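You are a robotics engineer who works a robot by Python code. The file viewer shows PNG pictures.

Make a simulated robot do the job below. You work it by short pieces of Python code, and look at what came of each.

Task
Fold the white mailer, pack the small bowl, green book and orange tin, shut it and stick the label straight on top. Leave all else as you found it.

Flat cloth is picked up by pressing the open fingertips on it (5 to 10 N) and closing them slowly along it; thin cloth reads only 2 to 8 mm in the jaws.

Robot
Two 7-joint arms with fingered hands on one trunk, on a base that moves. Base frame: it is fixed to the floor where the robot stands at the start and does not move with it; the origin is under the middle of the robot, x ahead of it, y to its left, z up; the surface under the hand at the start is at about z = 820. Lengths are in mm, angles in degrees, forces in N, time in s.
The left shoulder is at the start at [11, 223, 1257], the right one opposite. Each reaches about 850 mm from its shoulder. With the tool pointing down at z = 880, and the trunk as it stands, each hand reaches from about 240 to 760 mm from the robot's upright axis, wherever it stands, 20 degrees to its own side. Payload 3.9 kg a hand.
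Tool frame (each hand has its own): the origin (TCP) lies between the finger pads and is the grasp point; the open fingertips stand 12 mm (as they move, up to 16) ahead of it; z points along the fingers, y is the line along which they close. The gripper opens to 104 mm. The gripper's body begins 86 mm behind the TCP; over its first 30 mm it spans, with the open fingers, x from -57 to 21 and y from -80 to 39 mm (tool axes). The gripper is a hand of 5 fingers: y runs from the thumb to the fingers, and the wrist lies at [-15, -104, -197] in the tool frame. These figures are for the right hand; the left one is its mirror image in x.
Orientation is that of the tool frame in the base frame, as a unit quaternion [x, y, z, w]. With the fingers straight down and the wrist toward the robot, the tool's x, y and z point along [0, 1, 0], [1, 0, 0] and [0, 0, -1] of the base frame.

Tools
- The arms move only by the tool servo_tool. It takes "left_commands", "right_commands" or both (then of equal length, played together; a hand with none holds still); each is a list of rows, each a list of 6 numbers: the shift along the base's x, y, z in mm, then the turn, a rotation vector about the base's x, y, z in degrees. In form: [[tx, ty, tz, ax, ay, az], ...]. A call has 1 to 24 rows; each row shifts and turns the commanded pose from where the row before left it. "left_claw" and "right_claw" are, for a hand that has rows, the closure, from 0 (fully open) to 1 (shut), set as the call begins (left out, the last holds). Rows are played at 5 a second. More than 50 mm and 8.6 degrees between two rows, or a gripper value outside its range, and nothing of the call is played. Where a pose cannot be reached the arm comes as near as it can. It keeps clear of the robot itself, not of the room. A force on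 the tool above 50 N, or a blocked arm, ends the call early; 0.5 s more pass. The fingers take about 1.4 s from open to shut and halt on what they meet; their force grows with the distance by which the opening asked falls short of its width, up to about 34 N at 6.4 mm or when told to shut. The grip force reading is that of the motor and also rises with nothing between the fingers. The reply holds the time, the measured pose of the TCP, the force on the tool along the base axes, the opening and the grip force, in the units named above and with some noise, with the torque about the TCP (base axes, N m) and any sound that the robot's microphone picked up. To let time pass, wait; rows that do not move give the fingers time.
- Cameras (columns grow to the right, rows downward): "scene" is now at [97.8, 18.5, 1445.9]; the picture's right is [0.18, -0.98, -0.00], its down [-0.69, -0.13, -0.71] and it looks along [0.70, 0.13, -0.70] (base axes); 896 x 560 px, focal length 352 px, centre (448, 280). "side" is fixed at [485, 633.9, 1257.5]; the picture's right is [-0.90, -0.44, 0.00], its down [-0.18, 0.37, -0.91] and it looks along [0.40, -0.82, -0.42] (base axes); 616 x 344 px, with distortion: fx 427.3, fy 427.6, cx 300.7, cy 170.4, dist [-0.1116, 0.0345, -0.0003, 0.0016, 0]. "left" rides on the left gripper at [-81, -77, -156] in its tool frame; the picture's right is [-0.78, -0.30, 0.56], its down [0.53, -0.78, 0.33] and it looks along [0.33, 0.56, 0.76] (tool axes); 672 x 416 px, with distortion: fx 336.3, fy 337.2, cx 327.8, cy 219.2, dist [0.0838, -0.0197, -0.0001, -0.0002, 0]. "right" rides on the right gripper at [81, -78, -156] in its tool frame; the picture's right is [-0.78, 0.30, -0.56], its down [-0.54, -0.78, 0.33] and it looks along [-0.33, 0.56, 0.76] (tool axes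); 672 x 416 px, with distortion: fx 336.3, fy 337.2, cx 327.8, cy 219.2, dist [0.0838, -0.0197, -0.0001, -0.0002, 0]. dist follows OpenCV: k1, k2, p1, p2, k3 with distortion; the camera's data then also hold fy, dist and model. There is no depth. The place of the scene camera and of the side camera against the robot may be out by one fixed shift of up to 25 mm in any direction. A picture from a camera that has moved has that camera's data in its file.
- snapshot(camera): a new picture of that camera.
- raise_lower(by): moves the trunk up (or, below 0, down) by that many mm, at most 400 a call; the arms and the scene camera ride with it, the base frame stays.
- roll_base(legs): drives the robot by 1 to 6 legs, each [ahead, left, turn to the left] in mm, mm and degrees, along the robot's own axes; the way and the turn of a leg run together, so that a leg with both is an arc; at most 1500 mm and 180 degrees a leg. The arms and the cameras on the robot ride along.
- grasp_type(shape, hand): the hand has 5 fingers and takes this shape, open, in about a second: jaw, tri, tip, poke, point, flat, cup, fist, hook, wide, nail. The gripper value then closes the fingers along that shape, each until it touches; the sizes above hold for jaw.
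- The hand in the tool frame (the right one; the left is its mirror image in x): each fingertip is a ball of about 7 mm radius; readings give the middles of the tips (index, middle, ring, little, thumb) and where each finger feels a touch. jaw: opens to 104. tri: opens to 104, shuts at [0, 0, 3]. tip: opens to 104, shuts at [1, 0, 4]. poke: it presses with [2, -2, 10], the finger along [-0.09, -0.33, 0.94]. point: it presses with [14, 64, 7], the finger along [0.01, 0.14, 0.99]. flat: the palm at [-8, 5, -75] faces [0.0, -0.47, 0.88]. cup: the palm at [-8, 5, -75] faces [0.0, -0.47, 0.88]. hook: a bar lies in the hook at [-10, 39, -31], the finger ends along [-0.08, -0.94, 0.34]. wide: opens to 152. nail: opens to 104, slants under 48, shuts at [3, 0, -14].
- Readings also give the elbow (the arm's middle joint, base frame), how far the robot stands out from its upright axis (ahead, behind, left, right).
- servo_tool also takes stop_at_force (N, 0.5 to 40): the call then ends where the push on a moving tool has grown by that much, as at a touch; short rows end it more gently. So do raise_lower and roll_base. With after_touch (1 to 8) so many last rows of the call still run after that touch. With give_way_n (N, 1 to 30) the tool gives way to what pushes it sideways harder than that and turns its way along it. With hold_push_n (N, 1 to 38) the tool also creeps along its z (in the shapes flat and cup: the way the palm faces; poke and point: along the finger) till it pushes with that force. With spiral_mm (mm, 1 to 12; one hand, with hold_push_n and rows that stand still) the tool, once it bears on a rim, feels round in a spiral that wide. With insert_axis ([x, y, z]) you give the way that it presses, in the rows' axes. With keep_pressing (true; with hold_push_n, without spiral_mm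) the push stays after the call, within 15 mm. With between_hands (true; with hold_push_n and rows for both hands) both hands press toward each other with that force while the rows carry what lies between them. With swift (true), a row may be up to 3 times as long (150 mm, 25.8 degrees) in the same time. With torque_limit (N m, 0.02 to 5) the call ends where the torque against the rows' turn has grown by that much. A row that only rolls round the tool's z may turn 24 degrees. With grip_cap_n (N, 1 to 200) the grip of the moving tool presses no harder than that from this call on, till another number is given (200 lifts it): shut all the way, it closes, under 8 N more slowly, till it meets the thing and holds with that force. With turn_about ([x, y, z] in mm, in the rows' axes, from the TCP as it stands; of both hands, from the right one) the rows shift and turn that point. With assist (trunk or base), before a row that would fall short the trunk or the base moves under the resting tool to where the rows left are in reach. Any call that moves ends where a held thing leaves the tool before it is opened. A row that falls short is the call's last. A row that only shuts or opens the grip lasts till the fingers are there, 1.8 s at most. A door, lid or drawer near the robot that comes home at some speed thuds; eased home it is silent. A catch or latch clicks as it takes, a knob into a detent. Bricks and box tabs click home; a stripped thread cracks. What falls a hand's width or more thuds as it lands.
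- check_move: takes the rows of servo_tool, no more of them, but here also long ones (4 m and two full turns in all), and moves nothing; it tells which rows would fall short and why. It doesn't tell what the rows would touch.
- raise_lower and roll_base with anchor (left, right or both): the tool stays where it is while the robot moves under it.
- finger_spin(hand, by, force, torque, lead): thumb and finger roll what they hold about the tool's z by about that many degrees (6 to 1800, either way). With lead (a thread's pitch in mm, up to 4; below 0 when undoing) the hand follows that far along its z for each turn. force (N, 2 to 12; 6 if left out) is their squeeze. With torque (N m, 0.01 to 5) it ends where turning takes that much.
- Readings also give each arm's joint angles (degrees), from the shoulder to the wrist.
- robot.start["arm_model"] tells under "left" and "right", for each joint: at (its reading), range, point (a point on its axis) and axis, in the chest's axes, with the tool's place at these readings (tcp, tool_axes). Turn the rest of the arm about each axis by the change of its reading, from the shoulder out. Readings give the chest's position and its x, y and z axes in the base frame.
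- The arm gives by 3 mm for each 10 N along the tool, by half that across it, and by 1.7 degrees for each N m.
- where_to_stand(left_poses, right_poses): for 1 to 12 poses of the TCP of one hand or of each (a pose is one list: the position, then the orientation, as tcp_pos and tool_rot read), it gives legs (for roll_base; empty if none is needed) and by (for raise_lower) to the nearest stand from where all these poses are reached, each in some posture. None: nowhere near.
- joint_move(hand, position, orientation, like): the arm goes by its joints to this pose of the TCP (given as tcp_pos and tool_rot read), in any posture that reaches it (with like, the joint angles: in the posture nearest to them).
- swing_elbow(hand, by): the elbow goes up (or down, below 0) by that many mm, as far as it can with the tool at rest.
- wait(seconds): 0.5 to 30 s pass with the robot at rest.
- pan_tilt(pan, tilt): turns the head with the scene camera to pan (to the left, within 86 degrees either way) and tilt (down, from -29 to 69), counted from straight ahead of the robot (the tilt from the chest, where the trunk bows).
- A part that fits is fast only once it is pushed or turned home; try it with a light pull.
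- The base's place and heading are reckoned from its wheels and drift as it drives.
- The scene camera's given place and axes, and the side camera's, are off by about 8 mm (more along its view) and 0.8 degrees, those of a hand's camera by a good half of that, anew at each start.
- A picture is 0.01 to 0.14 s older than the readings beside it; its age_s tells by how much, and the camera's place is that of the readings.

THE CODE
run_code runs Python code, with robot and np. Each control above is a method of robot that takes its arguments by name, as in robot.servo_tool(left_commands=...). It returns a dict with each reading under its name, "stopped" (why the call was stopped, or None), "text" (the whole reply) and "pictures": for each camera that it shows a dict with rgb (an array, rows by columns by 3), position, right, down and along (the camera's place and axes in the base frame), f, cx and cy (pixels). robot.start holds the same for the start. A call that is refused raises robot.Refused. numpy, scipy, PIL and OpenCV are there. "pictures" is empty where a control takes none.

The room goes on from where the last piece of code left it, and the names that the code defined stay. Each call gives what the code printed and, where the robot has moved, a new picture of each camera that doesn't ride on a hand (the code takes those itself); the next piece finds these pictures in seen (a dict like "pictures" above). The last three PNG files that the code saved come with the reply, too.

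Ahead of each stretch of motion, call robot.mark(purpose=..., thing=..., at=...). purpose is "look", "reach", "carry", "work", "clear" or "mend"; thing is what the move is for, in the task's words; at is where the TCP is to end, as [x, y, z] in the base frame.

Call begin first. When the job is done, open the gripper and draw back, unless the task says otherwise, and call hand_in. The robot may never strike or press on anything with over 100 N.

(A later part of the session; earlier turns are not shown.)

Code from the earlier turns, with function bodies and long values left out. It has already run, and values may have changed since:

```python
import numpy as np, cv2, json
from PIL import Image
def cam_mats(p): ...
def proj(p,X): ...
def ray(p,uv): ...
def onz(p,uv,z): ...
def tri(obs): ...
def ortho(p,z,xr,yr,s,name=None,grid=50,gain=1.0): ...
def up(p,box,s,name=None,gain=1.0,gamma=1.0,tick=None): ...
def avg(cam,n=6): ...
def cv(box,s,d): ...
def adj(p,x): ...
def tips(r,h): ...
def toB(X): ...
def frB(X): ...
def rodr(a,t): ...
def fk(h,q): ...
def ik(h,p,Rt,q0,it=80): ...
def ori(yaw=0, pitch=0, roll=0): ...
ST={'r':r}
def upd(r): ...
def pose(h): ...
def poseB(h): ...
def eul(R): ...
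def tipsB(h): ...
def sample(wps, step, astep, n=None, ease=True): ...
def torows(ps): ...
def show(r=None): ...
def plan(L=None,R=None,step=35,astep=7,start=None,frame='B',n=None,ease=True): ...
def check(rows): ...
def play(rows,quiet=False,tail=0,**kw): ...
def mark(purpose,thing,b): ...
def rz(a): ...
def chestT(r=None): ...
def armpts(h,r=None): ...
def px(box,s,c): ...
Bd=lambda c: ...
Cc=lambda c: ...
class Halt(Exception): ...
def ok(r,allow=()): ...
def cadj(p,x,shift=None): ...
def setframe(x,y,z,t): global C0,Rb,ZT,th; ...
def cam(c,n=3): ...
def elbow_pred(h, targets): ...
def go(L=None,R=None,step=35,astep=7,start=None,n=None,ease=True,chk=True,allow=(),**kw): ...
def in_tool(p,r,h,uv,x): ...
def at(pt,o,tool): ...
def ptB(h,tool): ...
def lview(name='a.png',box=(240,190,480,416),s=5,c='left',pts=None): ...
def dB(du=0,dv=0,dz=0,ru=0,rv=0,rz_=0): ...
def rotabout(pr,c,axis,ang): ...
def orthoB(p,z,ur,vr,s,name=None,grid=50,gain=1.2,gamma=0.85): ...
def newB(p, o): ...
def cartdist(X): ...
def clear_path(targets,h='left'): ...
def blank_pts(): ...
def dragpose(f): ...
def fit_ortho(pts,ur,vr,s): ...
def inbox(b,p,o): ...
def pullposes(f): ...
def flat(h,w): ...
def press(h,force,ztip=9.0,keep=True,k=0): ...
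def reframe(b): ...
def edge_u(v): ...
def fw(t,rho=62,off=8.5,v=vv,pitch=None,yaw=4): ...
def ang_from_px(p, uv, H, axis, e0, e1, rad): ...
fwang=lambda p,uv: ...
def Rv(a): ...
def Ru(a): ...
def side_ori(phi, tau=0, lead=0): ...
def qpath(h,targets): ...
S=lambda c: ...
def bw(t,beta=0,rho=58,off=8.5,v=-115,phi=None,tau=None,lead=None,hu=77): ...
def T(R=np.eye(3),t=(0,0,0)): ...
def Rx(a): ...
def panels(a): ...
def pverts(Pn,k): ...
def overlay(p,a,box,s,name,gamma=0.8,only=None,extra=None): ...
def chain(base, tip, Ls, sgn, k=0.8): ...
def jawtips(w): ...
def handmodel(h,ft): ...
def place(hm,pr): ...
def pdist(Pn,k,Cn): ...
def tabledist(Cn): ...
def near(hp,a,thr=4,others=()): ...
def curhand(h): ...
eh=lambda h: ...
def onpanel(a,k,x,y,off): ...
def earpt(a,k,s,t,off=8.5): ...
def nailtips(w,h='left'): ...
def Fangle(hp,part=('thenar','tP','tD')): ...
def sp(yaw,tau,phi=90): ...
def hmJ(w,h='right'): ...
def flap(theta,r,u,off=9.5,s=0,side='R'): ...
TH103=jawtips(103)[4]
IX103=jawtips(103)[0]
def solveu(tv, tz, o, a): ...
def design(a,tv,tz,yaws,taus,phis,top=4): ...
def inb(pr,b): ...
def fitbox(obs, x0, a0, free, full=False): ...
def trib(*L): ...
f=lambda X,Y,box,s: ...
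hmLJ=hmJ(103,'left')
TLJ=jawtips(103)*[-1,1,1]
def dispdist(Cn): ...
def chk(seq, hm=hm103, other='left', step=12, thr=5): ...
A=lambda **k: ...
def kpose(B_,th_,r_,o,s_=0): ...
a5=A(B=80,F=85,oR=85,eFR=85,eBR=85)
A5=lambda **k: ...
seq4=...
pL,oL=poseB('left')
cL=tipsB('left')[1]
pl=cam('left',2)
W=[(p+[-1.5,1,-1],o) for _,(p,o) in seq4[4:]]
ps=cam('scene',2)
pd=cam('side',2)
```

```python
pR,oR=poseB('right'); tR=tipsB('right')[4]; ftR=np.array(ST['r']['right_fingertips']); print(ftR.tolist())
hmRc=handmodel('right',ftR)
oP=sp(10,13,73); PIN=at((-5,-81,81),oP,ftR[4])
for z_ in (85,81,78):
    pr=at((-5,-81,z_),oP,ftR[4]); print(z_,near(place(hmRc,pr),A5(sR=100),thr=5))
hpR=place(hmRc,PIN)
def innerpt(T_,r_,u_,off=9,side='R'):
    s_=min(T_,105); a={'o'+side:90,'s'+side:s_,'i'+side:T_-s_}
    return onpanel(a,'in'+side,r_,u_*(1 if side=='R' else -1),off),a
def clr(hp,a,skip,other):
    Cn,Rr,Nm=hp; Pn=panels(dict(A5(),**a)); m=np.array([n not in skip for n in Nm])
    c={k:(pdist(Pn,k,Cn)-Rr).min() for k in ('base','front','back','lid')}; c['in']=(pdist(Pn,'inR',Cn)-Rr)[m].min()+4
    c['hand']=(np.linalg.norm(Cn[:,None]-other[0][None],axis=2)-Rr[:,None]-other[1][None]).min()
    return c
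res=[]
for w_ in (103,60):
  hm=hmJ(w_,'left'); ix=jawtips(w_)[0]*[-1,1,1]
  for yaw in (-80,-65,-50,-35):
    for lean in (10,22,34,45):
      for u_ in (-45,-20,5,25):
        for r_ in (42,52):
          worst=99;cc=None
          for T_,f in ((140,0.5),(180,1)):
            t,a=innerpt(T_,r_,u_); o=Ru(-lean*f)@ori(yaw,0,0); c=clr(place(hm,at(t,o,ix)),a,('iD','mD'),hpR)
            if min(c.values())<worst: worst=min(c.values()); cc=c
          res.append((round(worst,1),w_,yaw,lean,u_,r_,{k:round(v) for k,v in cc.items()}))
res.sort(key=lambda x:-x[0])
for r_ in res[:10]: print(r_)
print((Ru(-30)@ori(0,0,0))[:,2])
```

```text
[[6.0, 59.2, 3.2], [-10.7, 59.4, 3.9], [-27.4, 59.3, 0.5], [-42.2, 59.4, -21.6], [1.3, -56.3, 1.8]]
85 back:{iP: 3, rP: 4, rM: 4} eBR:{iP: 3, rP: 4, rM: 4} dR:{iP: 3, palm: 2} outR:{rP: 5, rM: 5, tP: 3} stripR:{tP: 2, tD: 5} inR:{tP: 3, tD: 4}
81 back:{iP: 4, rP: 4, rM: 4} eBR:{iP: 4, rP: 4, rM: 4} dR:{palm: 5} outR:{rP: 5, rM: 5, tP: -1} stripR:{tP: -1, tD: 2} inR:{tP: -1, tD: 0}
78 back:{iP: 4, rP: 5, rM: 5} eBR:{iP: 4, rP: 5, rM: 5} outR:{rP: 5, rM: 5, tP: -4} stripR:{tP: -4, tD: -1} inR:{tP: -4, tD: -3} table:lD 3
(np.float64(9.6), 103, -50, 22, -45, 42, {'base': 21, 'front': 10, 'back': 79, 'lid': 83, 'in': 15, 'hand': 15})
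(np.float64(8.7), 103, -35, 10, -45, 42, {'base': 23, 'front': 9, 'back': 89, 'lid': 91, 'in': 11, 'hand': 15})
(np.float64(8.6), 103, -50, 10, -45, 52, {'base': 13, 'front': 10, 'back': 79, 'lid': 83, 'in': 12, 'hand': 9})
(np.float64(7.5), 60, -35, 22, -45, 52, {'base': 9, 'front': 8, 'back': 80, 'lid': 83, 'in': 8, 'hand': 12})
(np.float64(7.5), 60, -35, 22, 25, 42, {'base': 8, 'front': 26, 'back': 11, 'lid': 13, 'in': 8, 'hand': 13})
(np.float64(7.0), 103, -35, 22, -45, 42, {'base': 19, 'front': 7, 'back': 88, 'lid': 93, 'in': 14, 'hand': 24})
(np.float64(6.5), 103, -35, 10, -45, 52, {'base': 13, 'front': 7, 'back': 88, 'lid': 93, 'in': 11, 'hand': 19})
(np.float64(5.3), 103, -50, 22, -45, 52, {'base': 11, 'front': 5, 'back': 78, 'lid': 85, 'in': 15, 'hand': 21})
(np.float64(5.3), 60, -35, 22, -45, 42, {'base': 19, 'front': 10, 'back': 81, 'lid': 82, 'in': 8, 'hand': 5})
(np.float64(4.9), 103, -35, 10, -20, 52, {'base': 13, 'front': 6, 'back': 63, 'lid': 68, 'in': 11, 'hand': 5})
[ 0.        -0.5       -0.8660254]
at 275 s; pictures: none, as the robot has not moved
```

```python
mark('work','white mailer (pin the top of the right side wall)',PIN[0])
W=[at((-5,-81,84),oP,ftR[4]),at((-5,-81,76.5),sp(10,13,75),ftR[4])]
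r=go(R=W,step=3,stop_at_force=7,allow=('force','touch','push'),tail=0)
print(tipsB('right').round())
ps=cam('scene',2); pd=cam('side',2); pr_=cam('right',2)
Image.fromarray(up(pd,(380,110,540,270),5.4,gamma=0.7,tick=20)).save('b.png')
Image.fromarray(up(pr_,(160,180,520,416),3,gamma=0.7,tick=20)).save('a.png')
```

```text
t 277.1 stopped None
l B [-66.2  37.9  21.5] ypr [-50.7  -6.5   1.2] F [ 0.9  2.7 23.3] M [-1.01 -1.08  0.16] w 101.7 g 0.1 jaw
r B [ 46.9 -73.6  61.3] ypr [  6.4 -15.7  76.8] F [ 0.  -2.4  7.6] M [-0.16  0.36  0.18] w 93.3 g 0.0 jaw
  | left_touch: [-, [7.5, 63.5, 12.0], -, -, [4.4, -34.2, -52.8]]
  | right_touch: [-, -, -, -, [-3.9, -51.4, -28.9]]
  | right joints allow a turn about the tool's z of: [110.0, 0.0]
  | stops so far: 2
[[104. -63.  50.]
 [101. -66.  34.]
 [ 97. -74.  19.]
 [ 97. -99.   9.]
 [ -6. -78.  79.]]
at 278 s; pictures: scene, side, b.png, a.png
```

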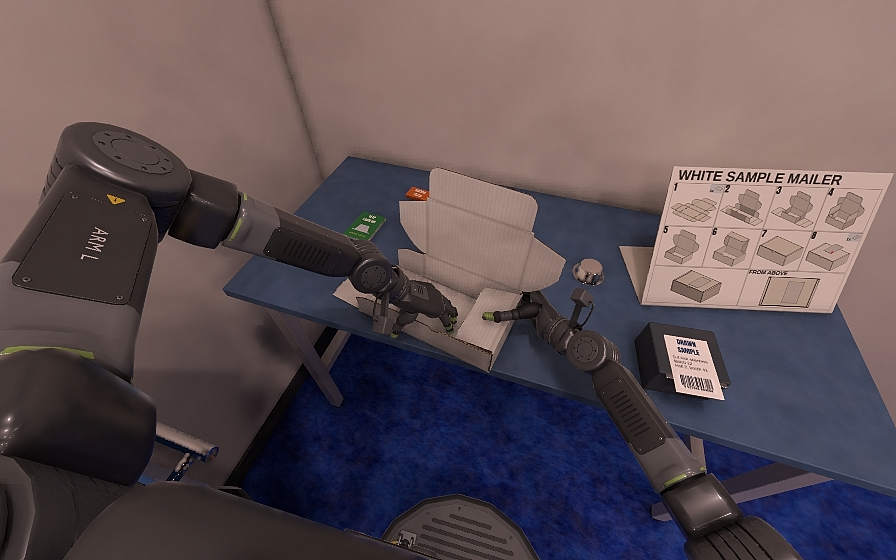

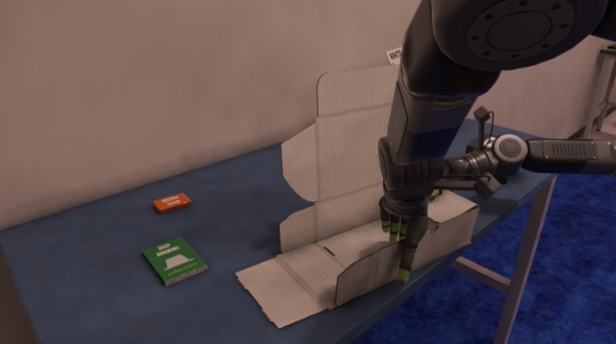

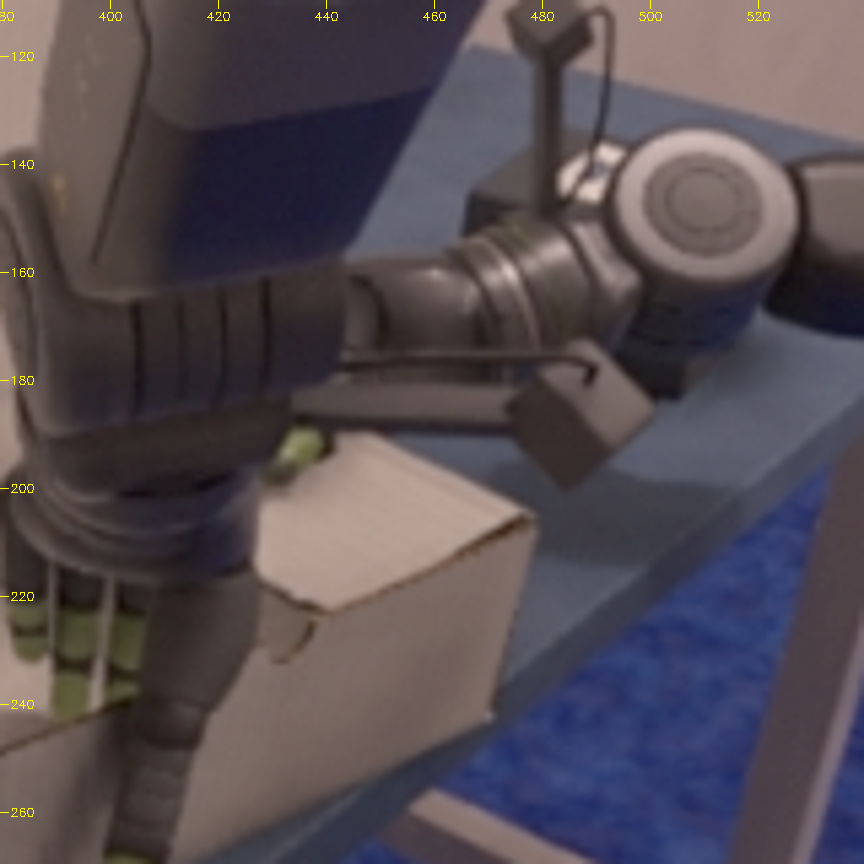

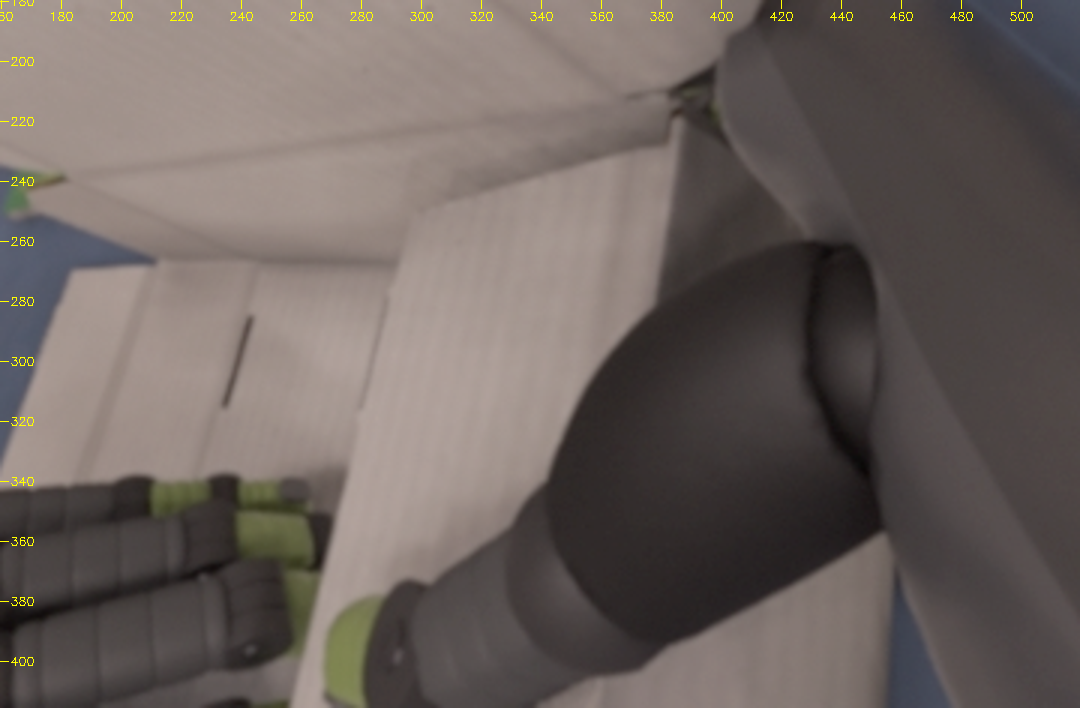

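```python
IXL=jawtips(103)[0]*[-1,1,1]
def rollpose(T_,r_=48,u_=-40,off=9):
    f=np.clip((T_-100)/80,0,1); t,a=innerpt(T_,r_,u_,off); return at(t,Ru(-18*f)@ori(-50,-4,0),IXL),a
pL,oL=poseB('left'); hpR=curhand('right')
Lw=[(pL+[-6,8,40],oL),at((-40,-10,108),ori(-50,-4,0),IXL),at((-40,-52,108),ori(-50,-4,0),IXL),(rollpose(100)[0][0]+[0,0,24],rollpose(100)[0][1])]
for w in sample([(pL,oL)]+Lw,12,6,ease=False):
    s_=near(place(hmLJ,(w[0]-[0,0,14],w[1])),A5(sR=100),thr=5,others=[hpR])
    if s_: print(w[0].round(),s_)
for T_ in (100,120,140,160,180):
    pr,a=rollpose(T_); print(T_,pr[0].round(),(pr[0]+pr[1]@IXL).round(),(pr[0]+pr[1]@TLJ[4]).round(),near(place(hmLJ,pr),A5(**a),thr=8,others=[hpR]))
qpath('left',Lw+[rollpose(T_)[0] for T_ in (100,140,180)])
```

```text
[-66.  38.  22.] base:{iD: -5, mD: -4, rD: -8} front:{thenar: -4, tP: 3} table:iD -7
[-68.  40.  33.] base:{iD: 0, mD: -1, rD: 4} front:{thenar: 2, tP: 5} table:mD 1
[-72. -16. 109.] hand:mD-tD 18
100 [-72. -16.  85.] [-40. -64.  78.] [-110.   29.   87.] inR:{iD: 1, mD: 2, rD: 8} hand:mD-tD 17
120 [-72. -18.  64.] [-40. -67.  61.] [-110.   27.   63.] inR:{iD: 1, mD: 4} hand:mM-tD 16
140 [-72. -27.  46.] [-40. -75.  46.] [-110.   18.   41.] inR:{iD: 1, mD: 7} hand:mM-tD 15
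160 [-72. -40.  31.] [-40. -88.  35.] [-110.    4.   22.] front:{thenar: 8} inR:{iD: 1} hand:rM-tD 12
180 [-72. -56.  21.] [ -40. -104.   29.] [-110.  -13.    9.] front:{thenar: 3} eFR:{iD: 6} outR:{iD: 8} inR:{iD: 1} hand:rP-tD 7
[-72.  46.  62.] q [  85.   49. -119.   99.   92.  -28.  -20.] err 0.0 elbow [-326.  261.  432.] J6 [-115.  116.  270.]
[-72.  38. 115.] q [  83.   55. -107.  104.   91.  -38.  -19.] err 0.0 elbow [-353.  275.  428.] J6 [-119.  117.  319.]
[-72.  -4. 115.] q [  78.   51. -101.  107.   81.  -40.   -8.] err 0.0 elbow [-337.  264.  410.] J6 [-119.   75.  319.]
[-72. -16. 109.] q [ 76.  50. -99. 107.  78. -41.  -5.] err 0.0 elbow [-332.  260.  400.] J6 [-119.   63.  313.]
[-72. -16.  85.] q [ 71.  49. -97. 105.  76. -40.  -6.] err 0.0 elbow [-333.  256.  383.] J6 [-119.   63.  289.]
[-72. -27.  46.] q [ 61.  48. -92.  97.  88. -33. -22.] err 0.0 elbow [-346.  250.  346.] J6 [-119.   83.  235.]
[-72. -56.  21.] q [ 51.  45. -84.  91. 100. -30. -37.] err 0.0 elbow [-354.  235.  306.] J6 [-119.   82.  191.]
at 278 s; pictures: none, as the robot has not moved
```

```python
def rollpose(T_,r_=48,u_=-42,off=9):
    f=np.clip((T_-100)/80,0,1); t,a=innerpt(T_,r_,u_,off); return at(t,Ru(-18*f)@ori(-47,-4,0),IXL),a
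o_=ori(-47,-1,0)
Lw=[(pL+[-8,8,45],oL),at((-42,-8,112),o_,IXL),at((-42,-50,114),o_,IXL),at((-42,-64,104),o_,IXL)]
pR,oR=poseB('right'); tR=tipsB('right')[4]
Rw=[rotabout((pR+[0,0,-1.5],oR),tR,(0,1,0),-3)]
print((Rw[0][0]+Rw[0][1]@ftR[3]).round())
mark('reach','white mailer (right inner wall)',Lw[-1][0]-[0,0,14])
go(L=Lw,R=Rw,step=22)
print(tipsB('left').round(),tipsB('right').round())
ps=cam('scene',2); pd=cam('side',2)
overlay(ps,A5(sR=102),(400,220,600,390),5,'a.png');
Image.fromarray(up(pd,(300,110,540,320),4.2,gamma=0.7,tick=20)).save('b.png')
```

```text
[101. -99.  14.]
t 281.1 stopped None
l B [-82.7 -14.7  93.9] ypr [-47.6  -4.1  -0.8] F [-0.6  0.3  0. ] M [ 0.03 -0.01  0.03] w 95.6 g 0.0 jaw
r B [ 49.8 -70.9  62.8] ypr [  6.4 -13.1  76.4] F [-0.6 -0.9  8.9] M [-0.21  0.51 -0.03] w 95.0 g 0.1 jaw
  | right_touch: [-, -, -, -, [-4.3, -51.7, -29.3]]
  | left joints allow a turn about the tool's z of: [0.0, 0.0]
  | right joints allow a turn about the tool's z of: [0.0, 0.0]
  | stops so far: 2
[[ -47.  -62.   87.]
 [ -35.  -51.   86.]
 [ -22.  -39.   89.]
 [ -11.  -28.  108.]
 [-122.   29.   97.]] [[108. -60.  54.]
 [105. -63.  38.]
 [102. -71.  23.]
 [100. -95.  14.]
 [ -6. -76.  78.]]
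at 282 s; pictures: scene, side, a.png, b.png
```

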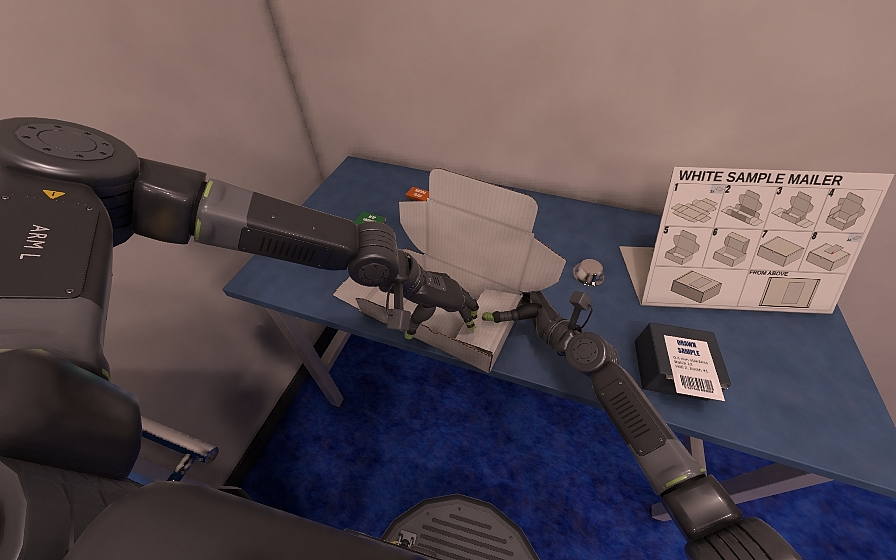

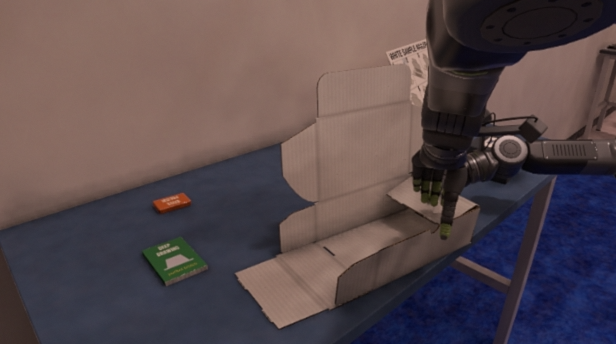

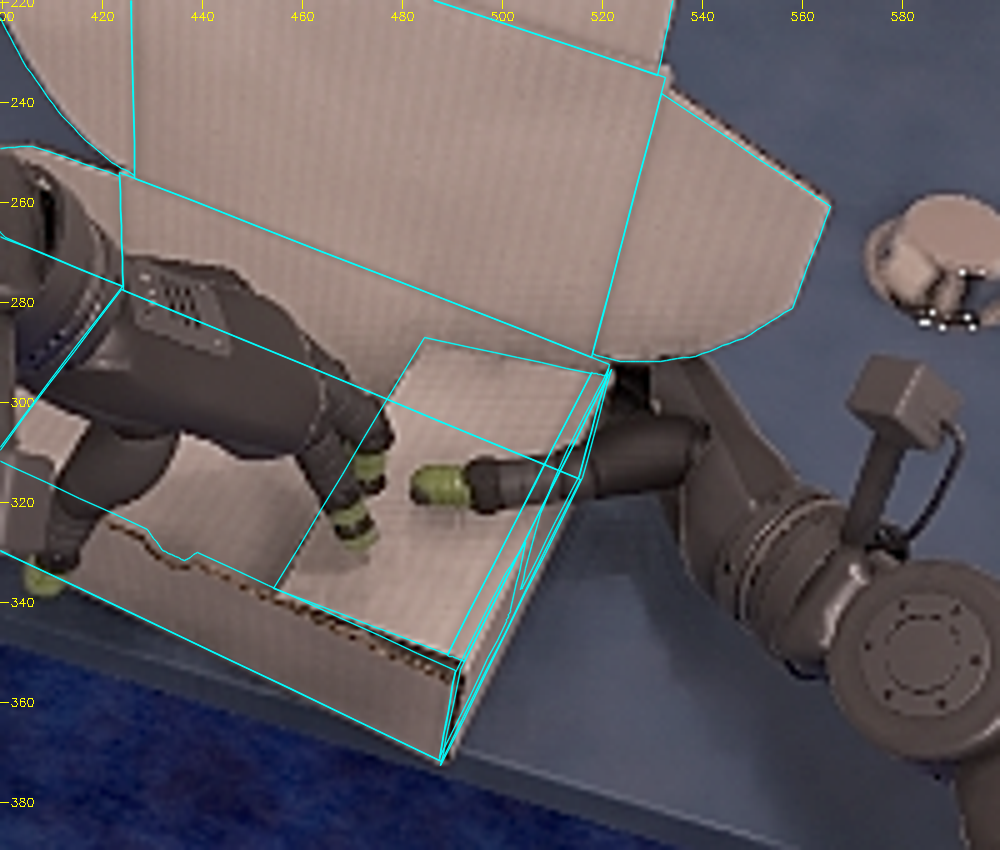

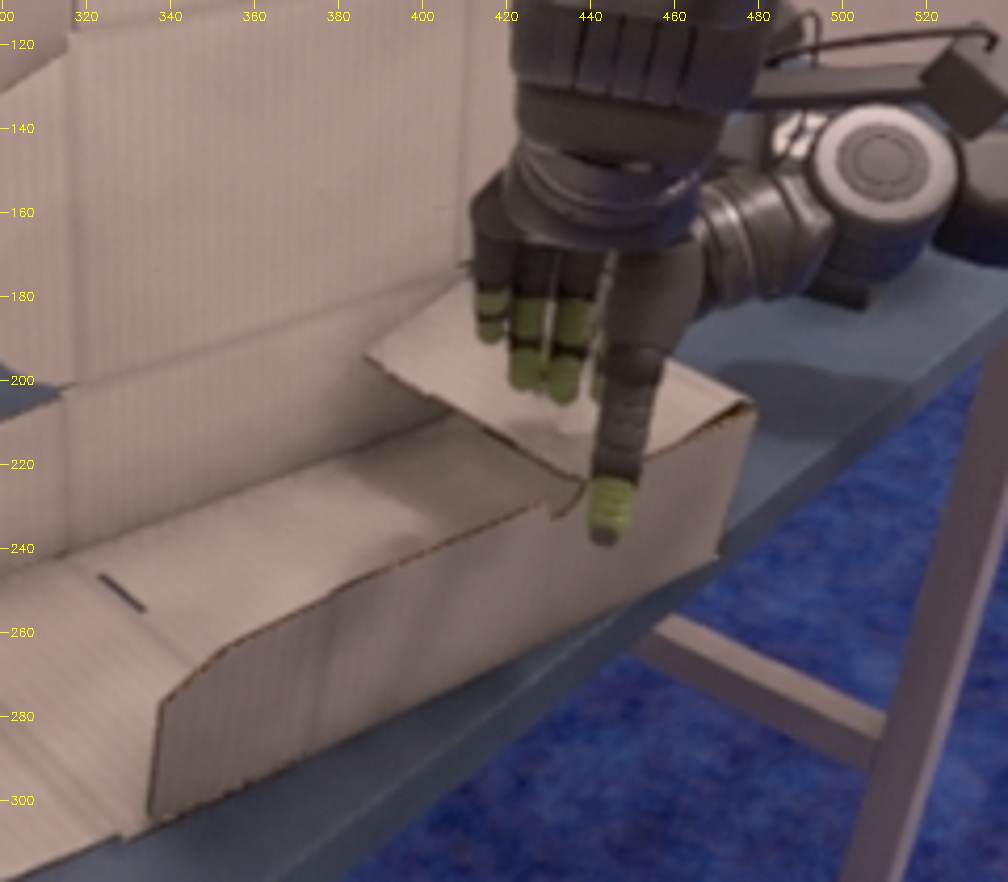

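```python
W=[rollpose(T_)[0] for T_ in (103,115,127,140,152)]
mark('work','white mailer (roll the right inner wall down)',rollpose(180)[0][0])
go(L=W,step=9,tail=2)
print(tipsB('left').round(),tipsB('right').round())
ps=cam('scene',2); pd=cam('side',2)
overlay(ps,A5(sR=105,iR=47),(400,220,600,390),5,'a.png');
Image.fromarray(up(pd,(340,130,540,320),5,gamma=0.7,tick=20)).save('b.png')
```

```text
t 285.2 stopped None
l B [-75.9 -34.6  37. ] ypr [-46.8   4.8  -8.2] F [0.9 1.4 2.7] M [-0.05 -0.05  0.07] w 93.8 g 0.1 jaw
r B [ 50.4 -71.2  61.8] ypr [  6.4 -12.9  76.2] F [-0.6 -0.7  7.2] M [-0.27  0.29 -0.03] w 93.3 g 0.0 jaw
  | left_mean force: [1.88, 1.38, 2.21]
  | left_touch: [[-10.0, 57.7, 10.0], -, -, -, -]
  | right_mean force: [-0.54, -0.08, 6.59]
  | right_touch: [-, -, -, -, [-1.9, -50.1, -38.1]]
  | left joints allow a turn about the tool's z of: [0.0, 0.0]
  | stops so far: 2
[[ -44.  -77.   38.]
 [ -28.  -71.   37.]
 [ -15.  -59.   38.]
 [  -4.  -44.   54.]
 [-116.    9.   31.]] [[108. -60.  54.]
 [105. -64.  38.]
 [103. -71.  23.]
 [101. -95.  14.]
 [ -4. -76.  77.]]
at 286 s; pictures: scene, side, a.png, b.png
```

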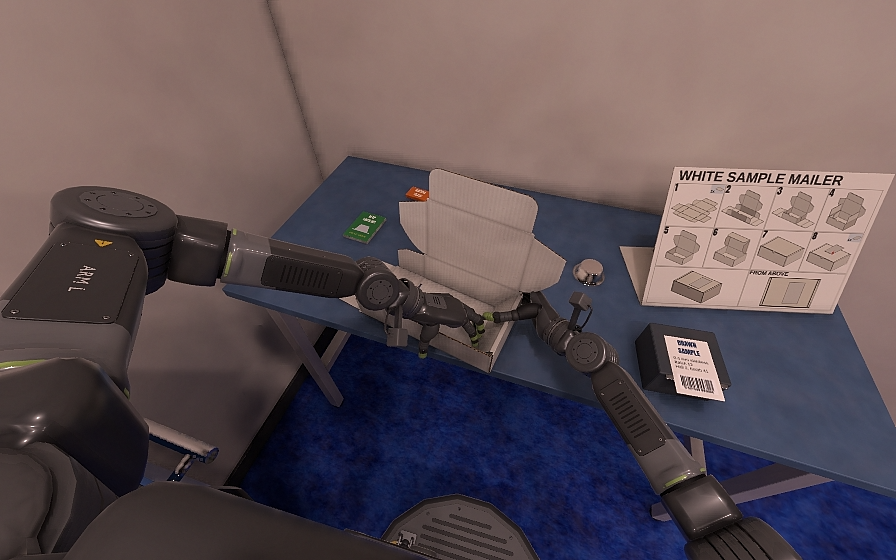

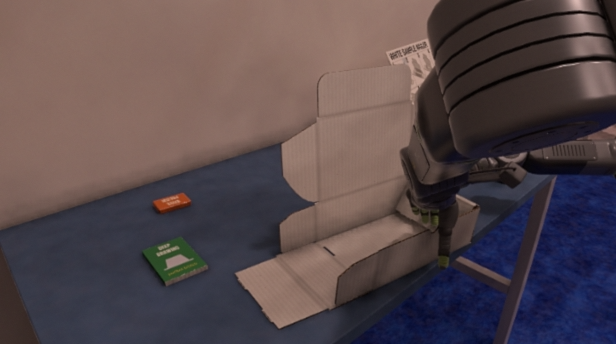

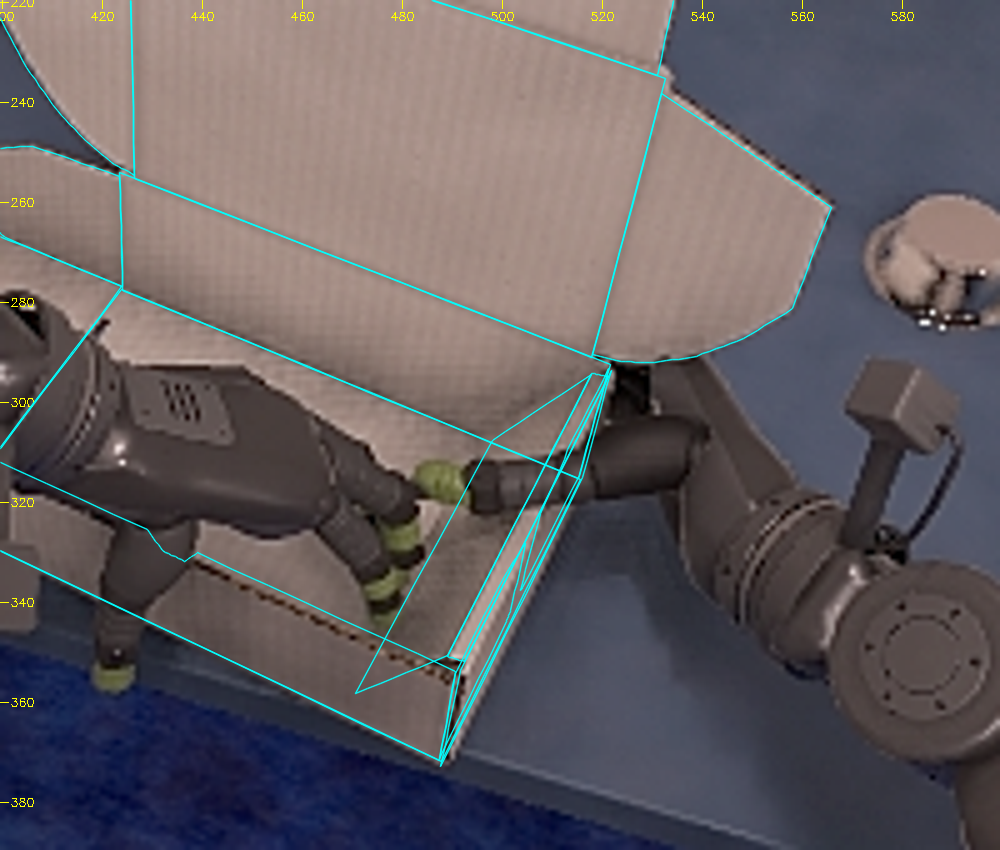

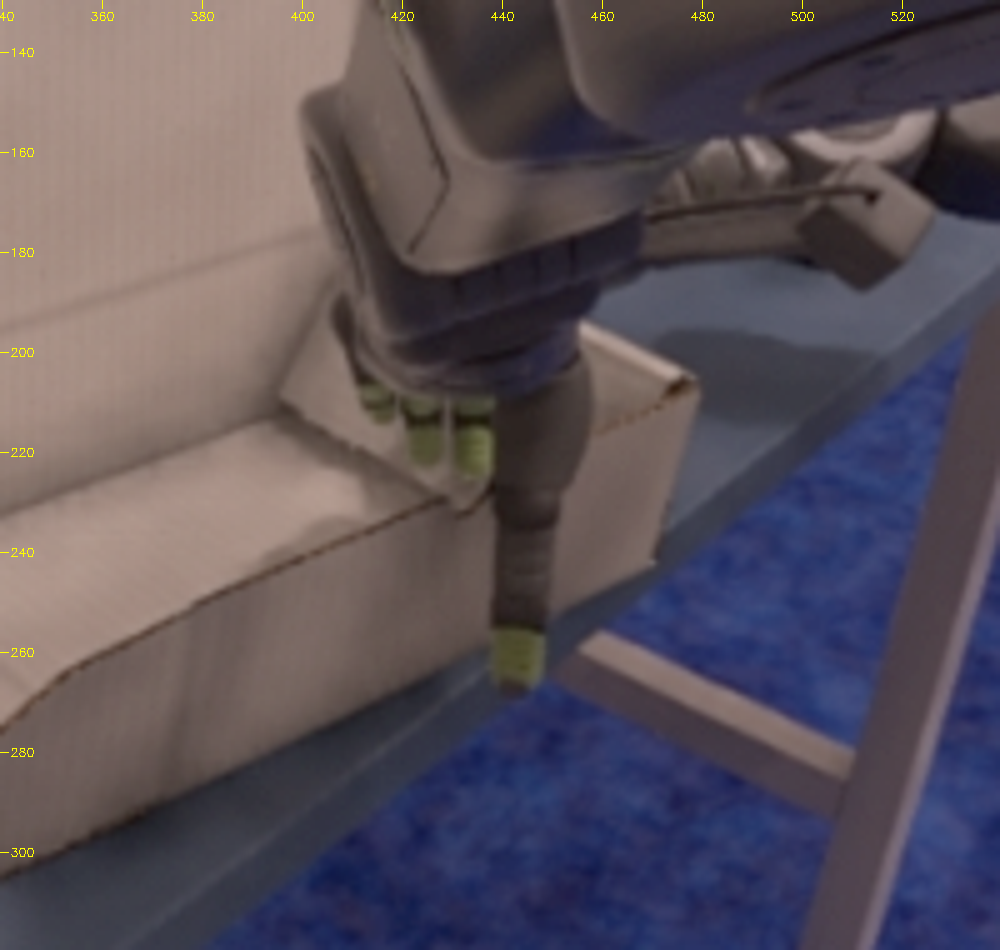

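```python
W=[rollpose(T_)[0] for T_ in (162,172,180)]+[(rollpose(180)[0][0]+[0,-3,0],rollpose(180)[0][1])]
r=go(L=W,step=5,stop_at_force=8,allow=('force','touch','push'))
print(tipsB('left').round(),tipsB('right').round())
ps=cam('scene',2); pd=cam('side',2); pl=cam('left',2)
overlay(ps,A5(sR=90,iR=90),(400,220,600,390),5,'a.png');
Image.fromarray(up(pd,(340,130,540,320),5,gamma=0.7,tick=20)).save('b.png')
Image.fromarray(up(pl,(200,0,560,300),3,gamma=0.7,tick=20)).save('c.png')
```

```text
t 290.4 stopped None
l B [-78.  -59.4  22.1] ypr [-46.    9.1 -12.6] F [-2.   5.2  1.3] M [-0.1  -0.06  0.19] w 96.5 g 0.1 jaw
r B [ 50.7 -72.8  62.2] ypr [  6.5 -12.8  76.2] F [-0.1 -4.4  7.4] M [-0.27  0.28  0.15] w 93.2 g 0.1 jaw
  | left_touch: [[-9.5, 51.5, 10.7], -, [28.6, 62.9, -44.2], -, -]
  | right_touch: [-, -, -, -, [-4.6, -48.0, -42.0]]
  | left joints allow a turn about the tool's z of: [150.0, 0.0]
  | stops so far: 2
[[ -51.  -96.   24.]
 [ -30.  -95.   25.]
 [ -17.  -83.   25.]
 [  -6.  -67.   40.]
 [-118.  -17.   12.]] [[109. -62.  54.]
 [106. -65.  38.]
 [103. -73.  23.]
 [101. -97.  14.]
 [ -4. -77.  75.]]
at 292 s; pictures: scene, side, a.png, b.png, c.png
```

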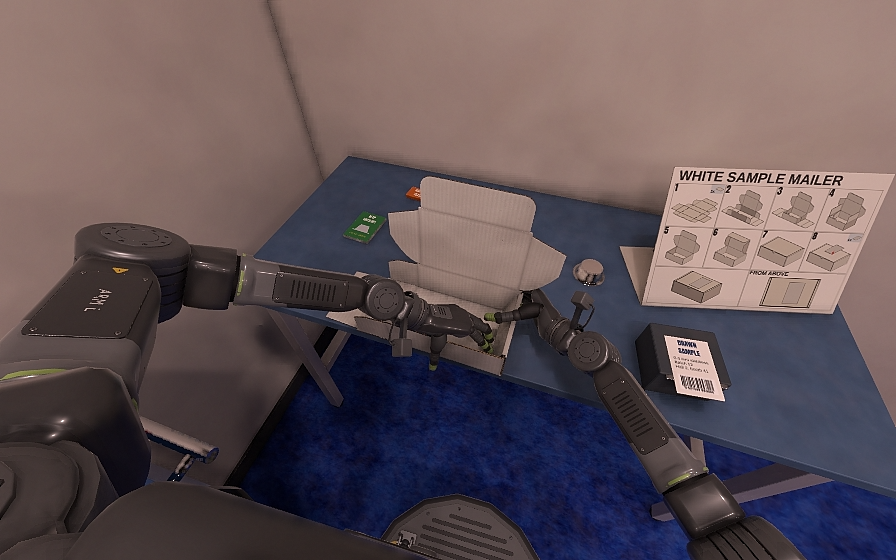

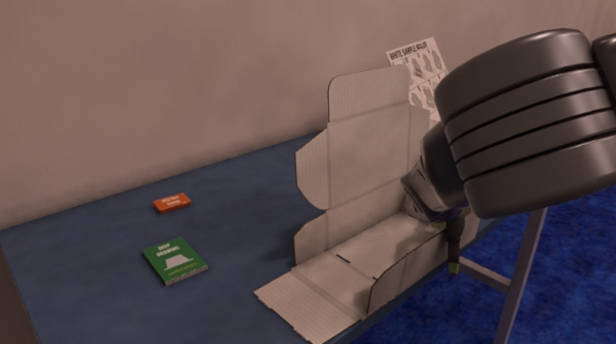

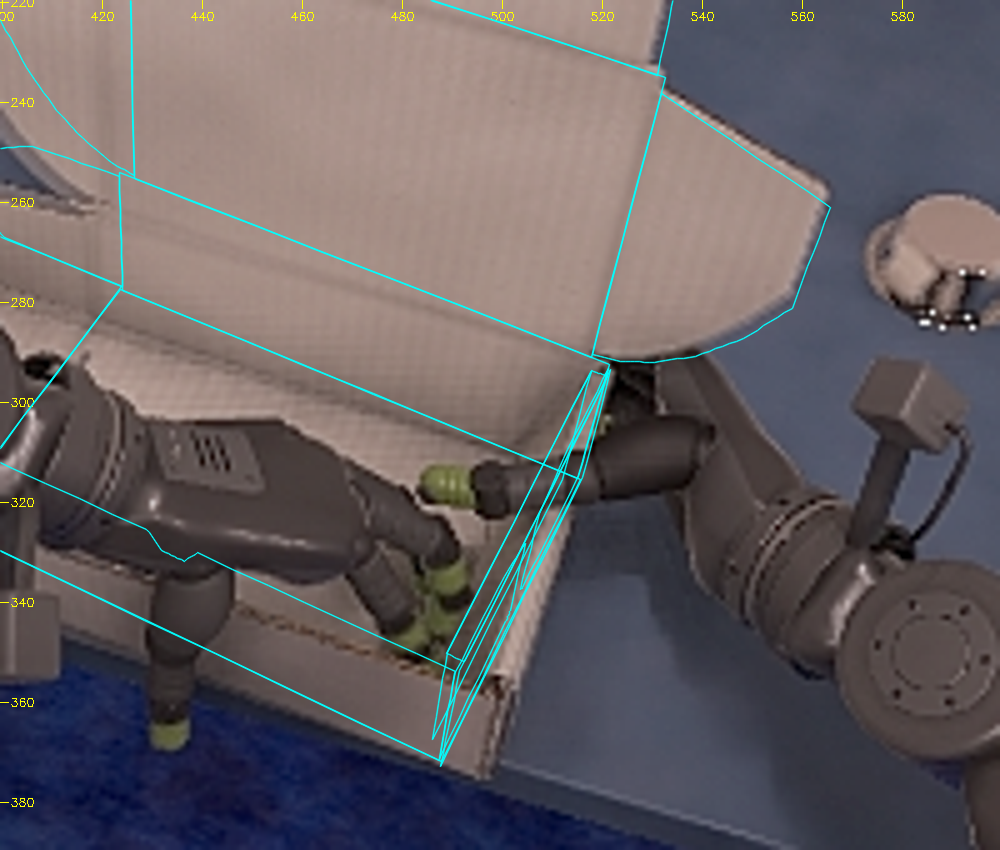

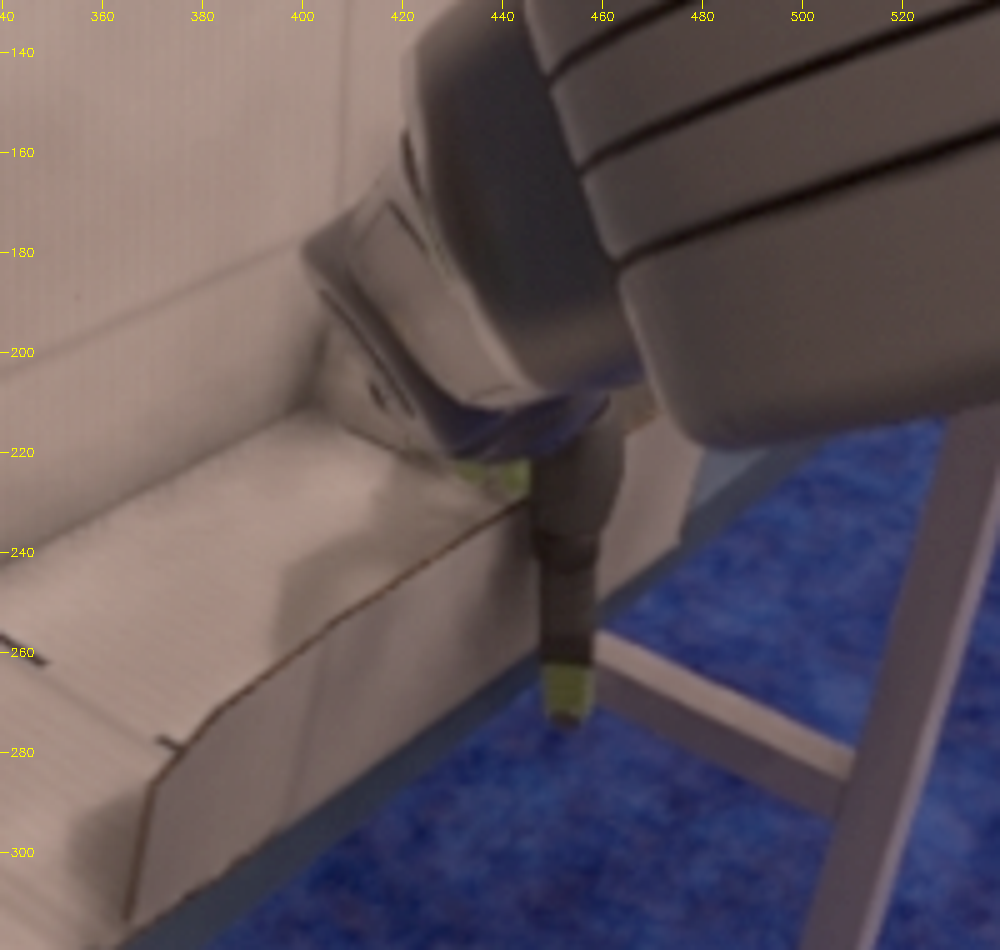

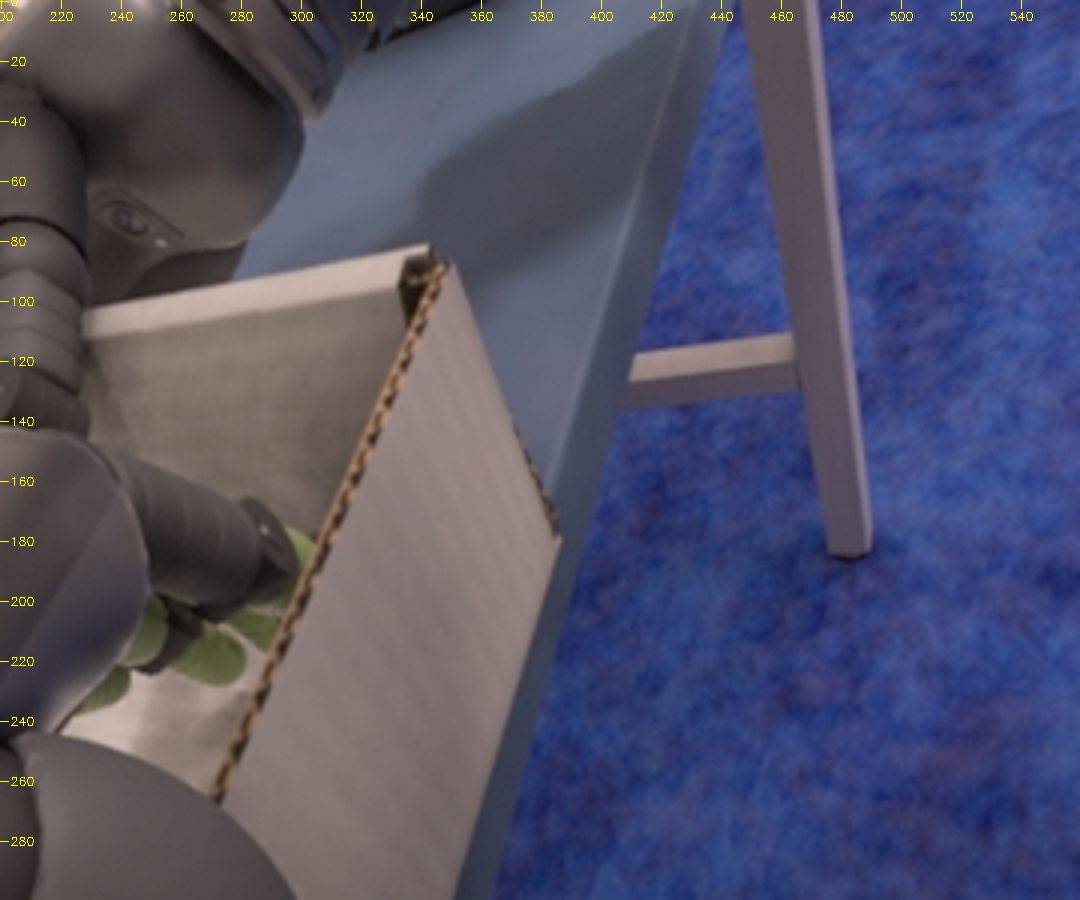

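```python
pL,oL=poseB('left')
Lw=[rollpose(T_)[0] for T_ in (165,145,120)]+[at((-44,-52,92),ori(-50,-4,0),IXL),at((-44,-52,122),ori(-66,-2,0),IXL)]
mark('mend','white mailer (change to a pinch on the right wall)',Lw[-1][0])
go(L=Lw,step=14)
print(tipsB('left').round(),tipsB('right').round())
ps=cam('scene',3); pd=cam('side',2)
Image.fromarray(up(ps,(320,170,600,400),3.8,gamma=0.8,tick=20)).save('a.png')
Image.fromarray(up(pd,(240,100,540,344),3.6,gamma=0.7,tick=20)).save('b.png')
```

```text
t 295.8 stopped None
l B [-62.7  -0.5 125.3] ypr [-66.6  -2.3  -0.1] F [-0.5  0.1  0.1] M [ 0.04 -0.01 -0.03] w 97.8 g 0.1 jaw
r B [ 51.2 -72.2  62.6] ypr [  6.4 -12.8  75.8] F [ 1.7 -2.5  8.1] M [-0.38  0.36  0.17] w 93.2 g 0.0 jaw
  | right_touch: [-, -, -, -, [-4.2, -43.5, -50.0]]
  | left joints allow a turn about the tool's z of: [150.0, -10.0]
  | stops so far: 2
[[-46. -54. 119.]
 [-29. -50. 119.]
 [-15. -45. 122.]
 [  0. -36. 142.]
 [-86.  54. 125.]] [[109. -61.  54.]
 [106. -65.  38.]
 [103. -73.  23.]
 [102. -96.  15.]
 [ -3. -77.  75.]]
at 297 s; pictures: scene, side, a.png, b.png
```

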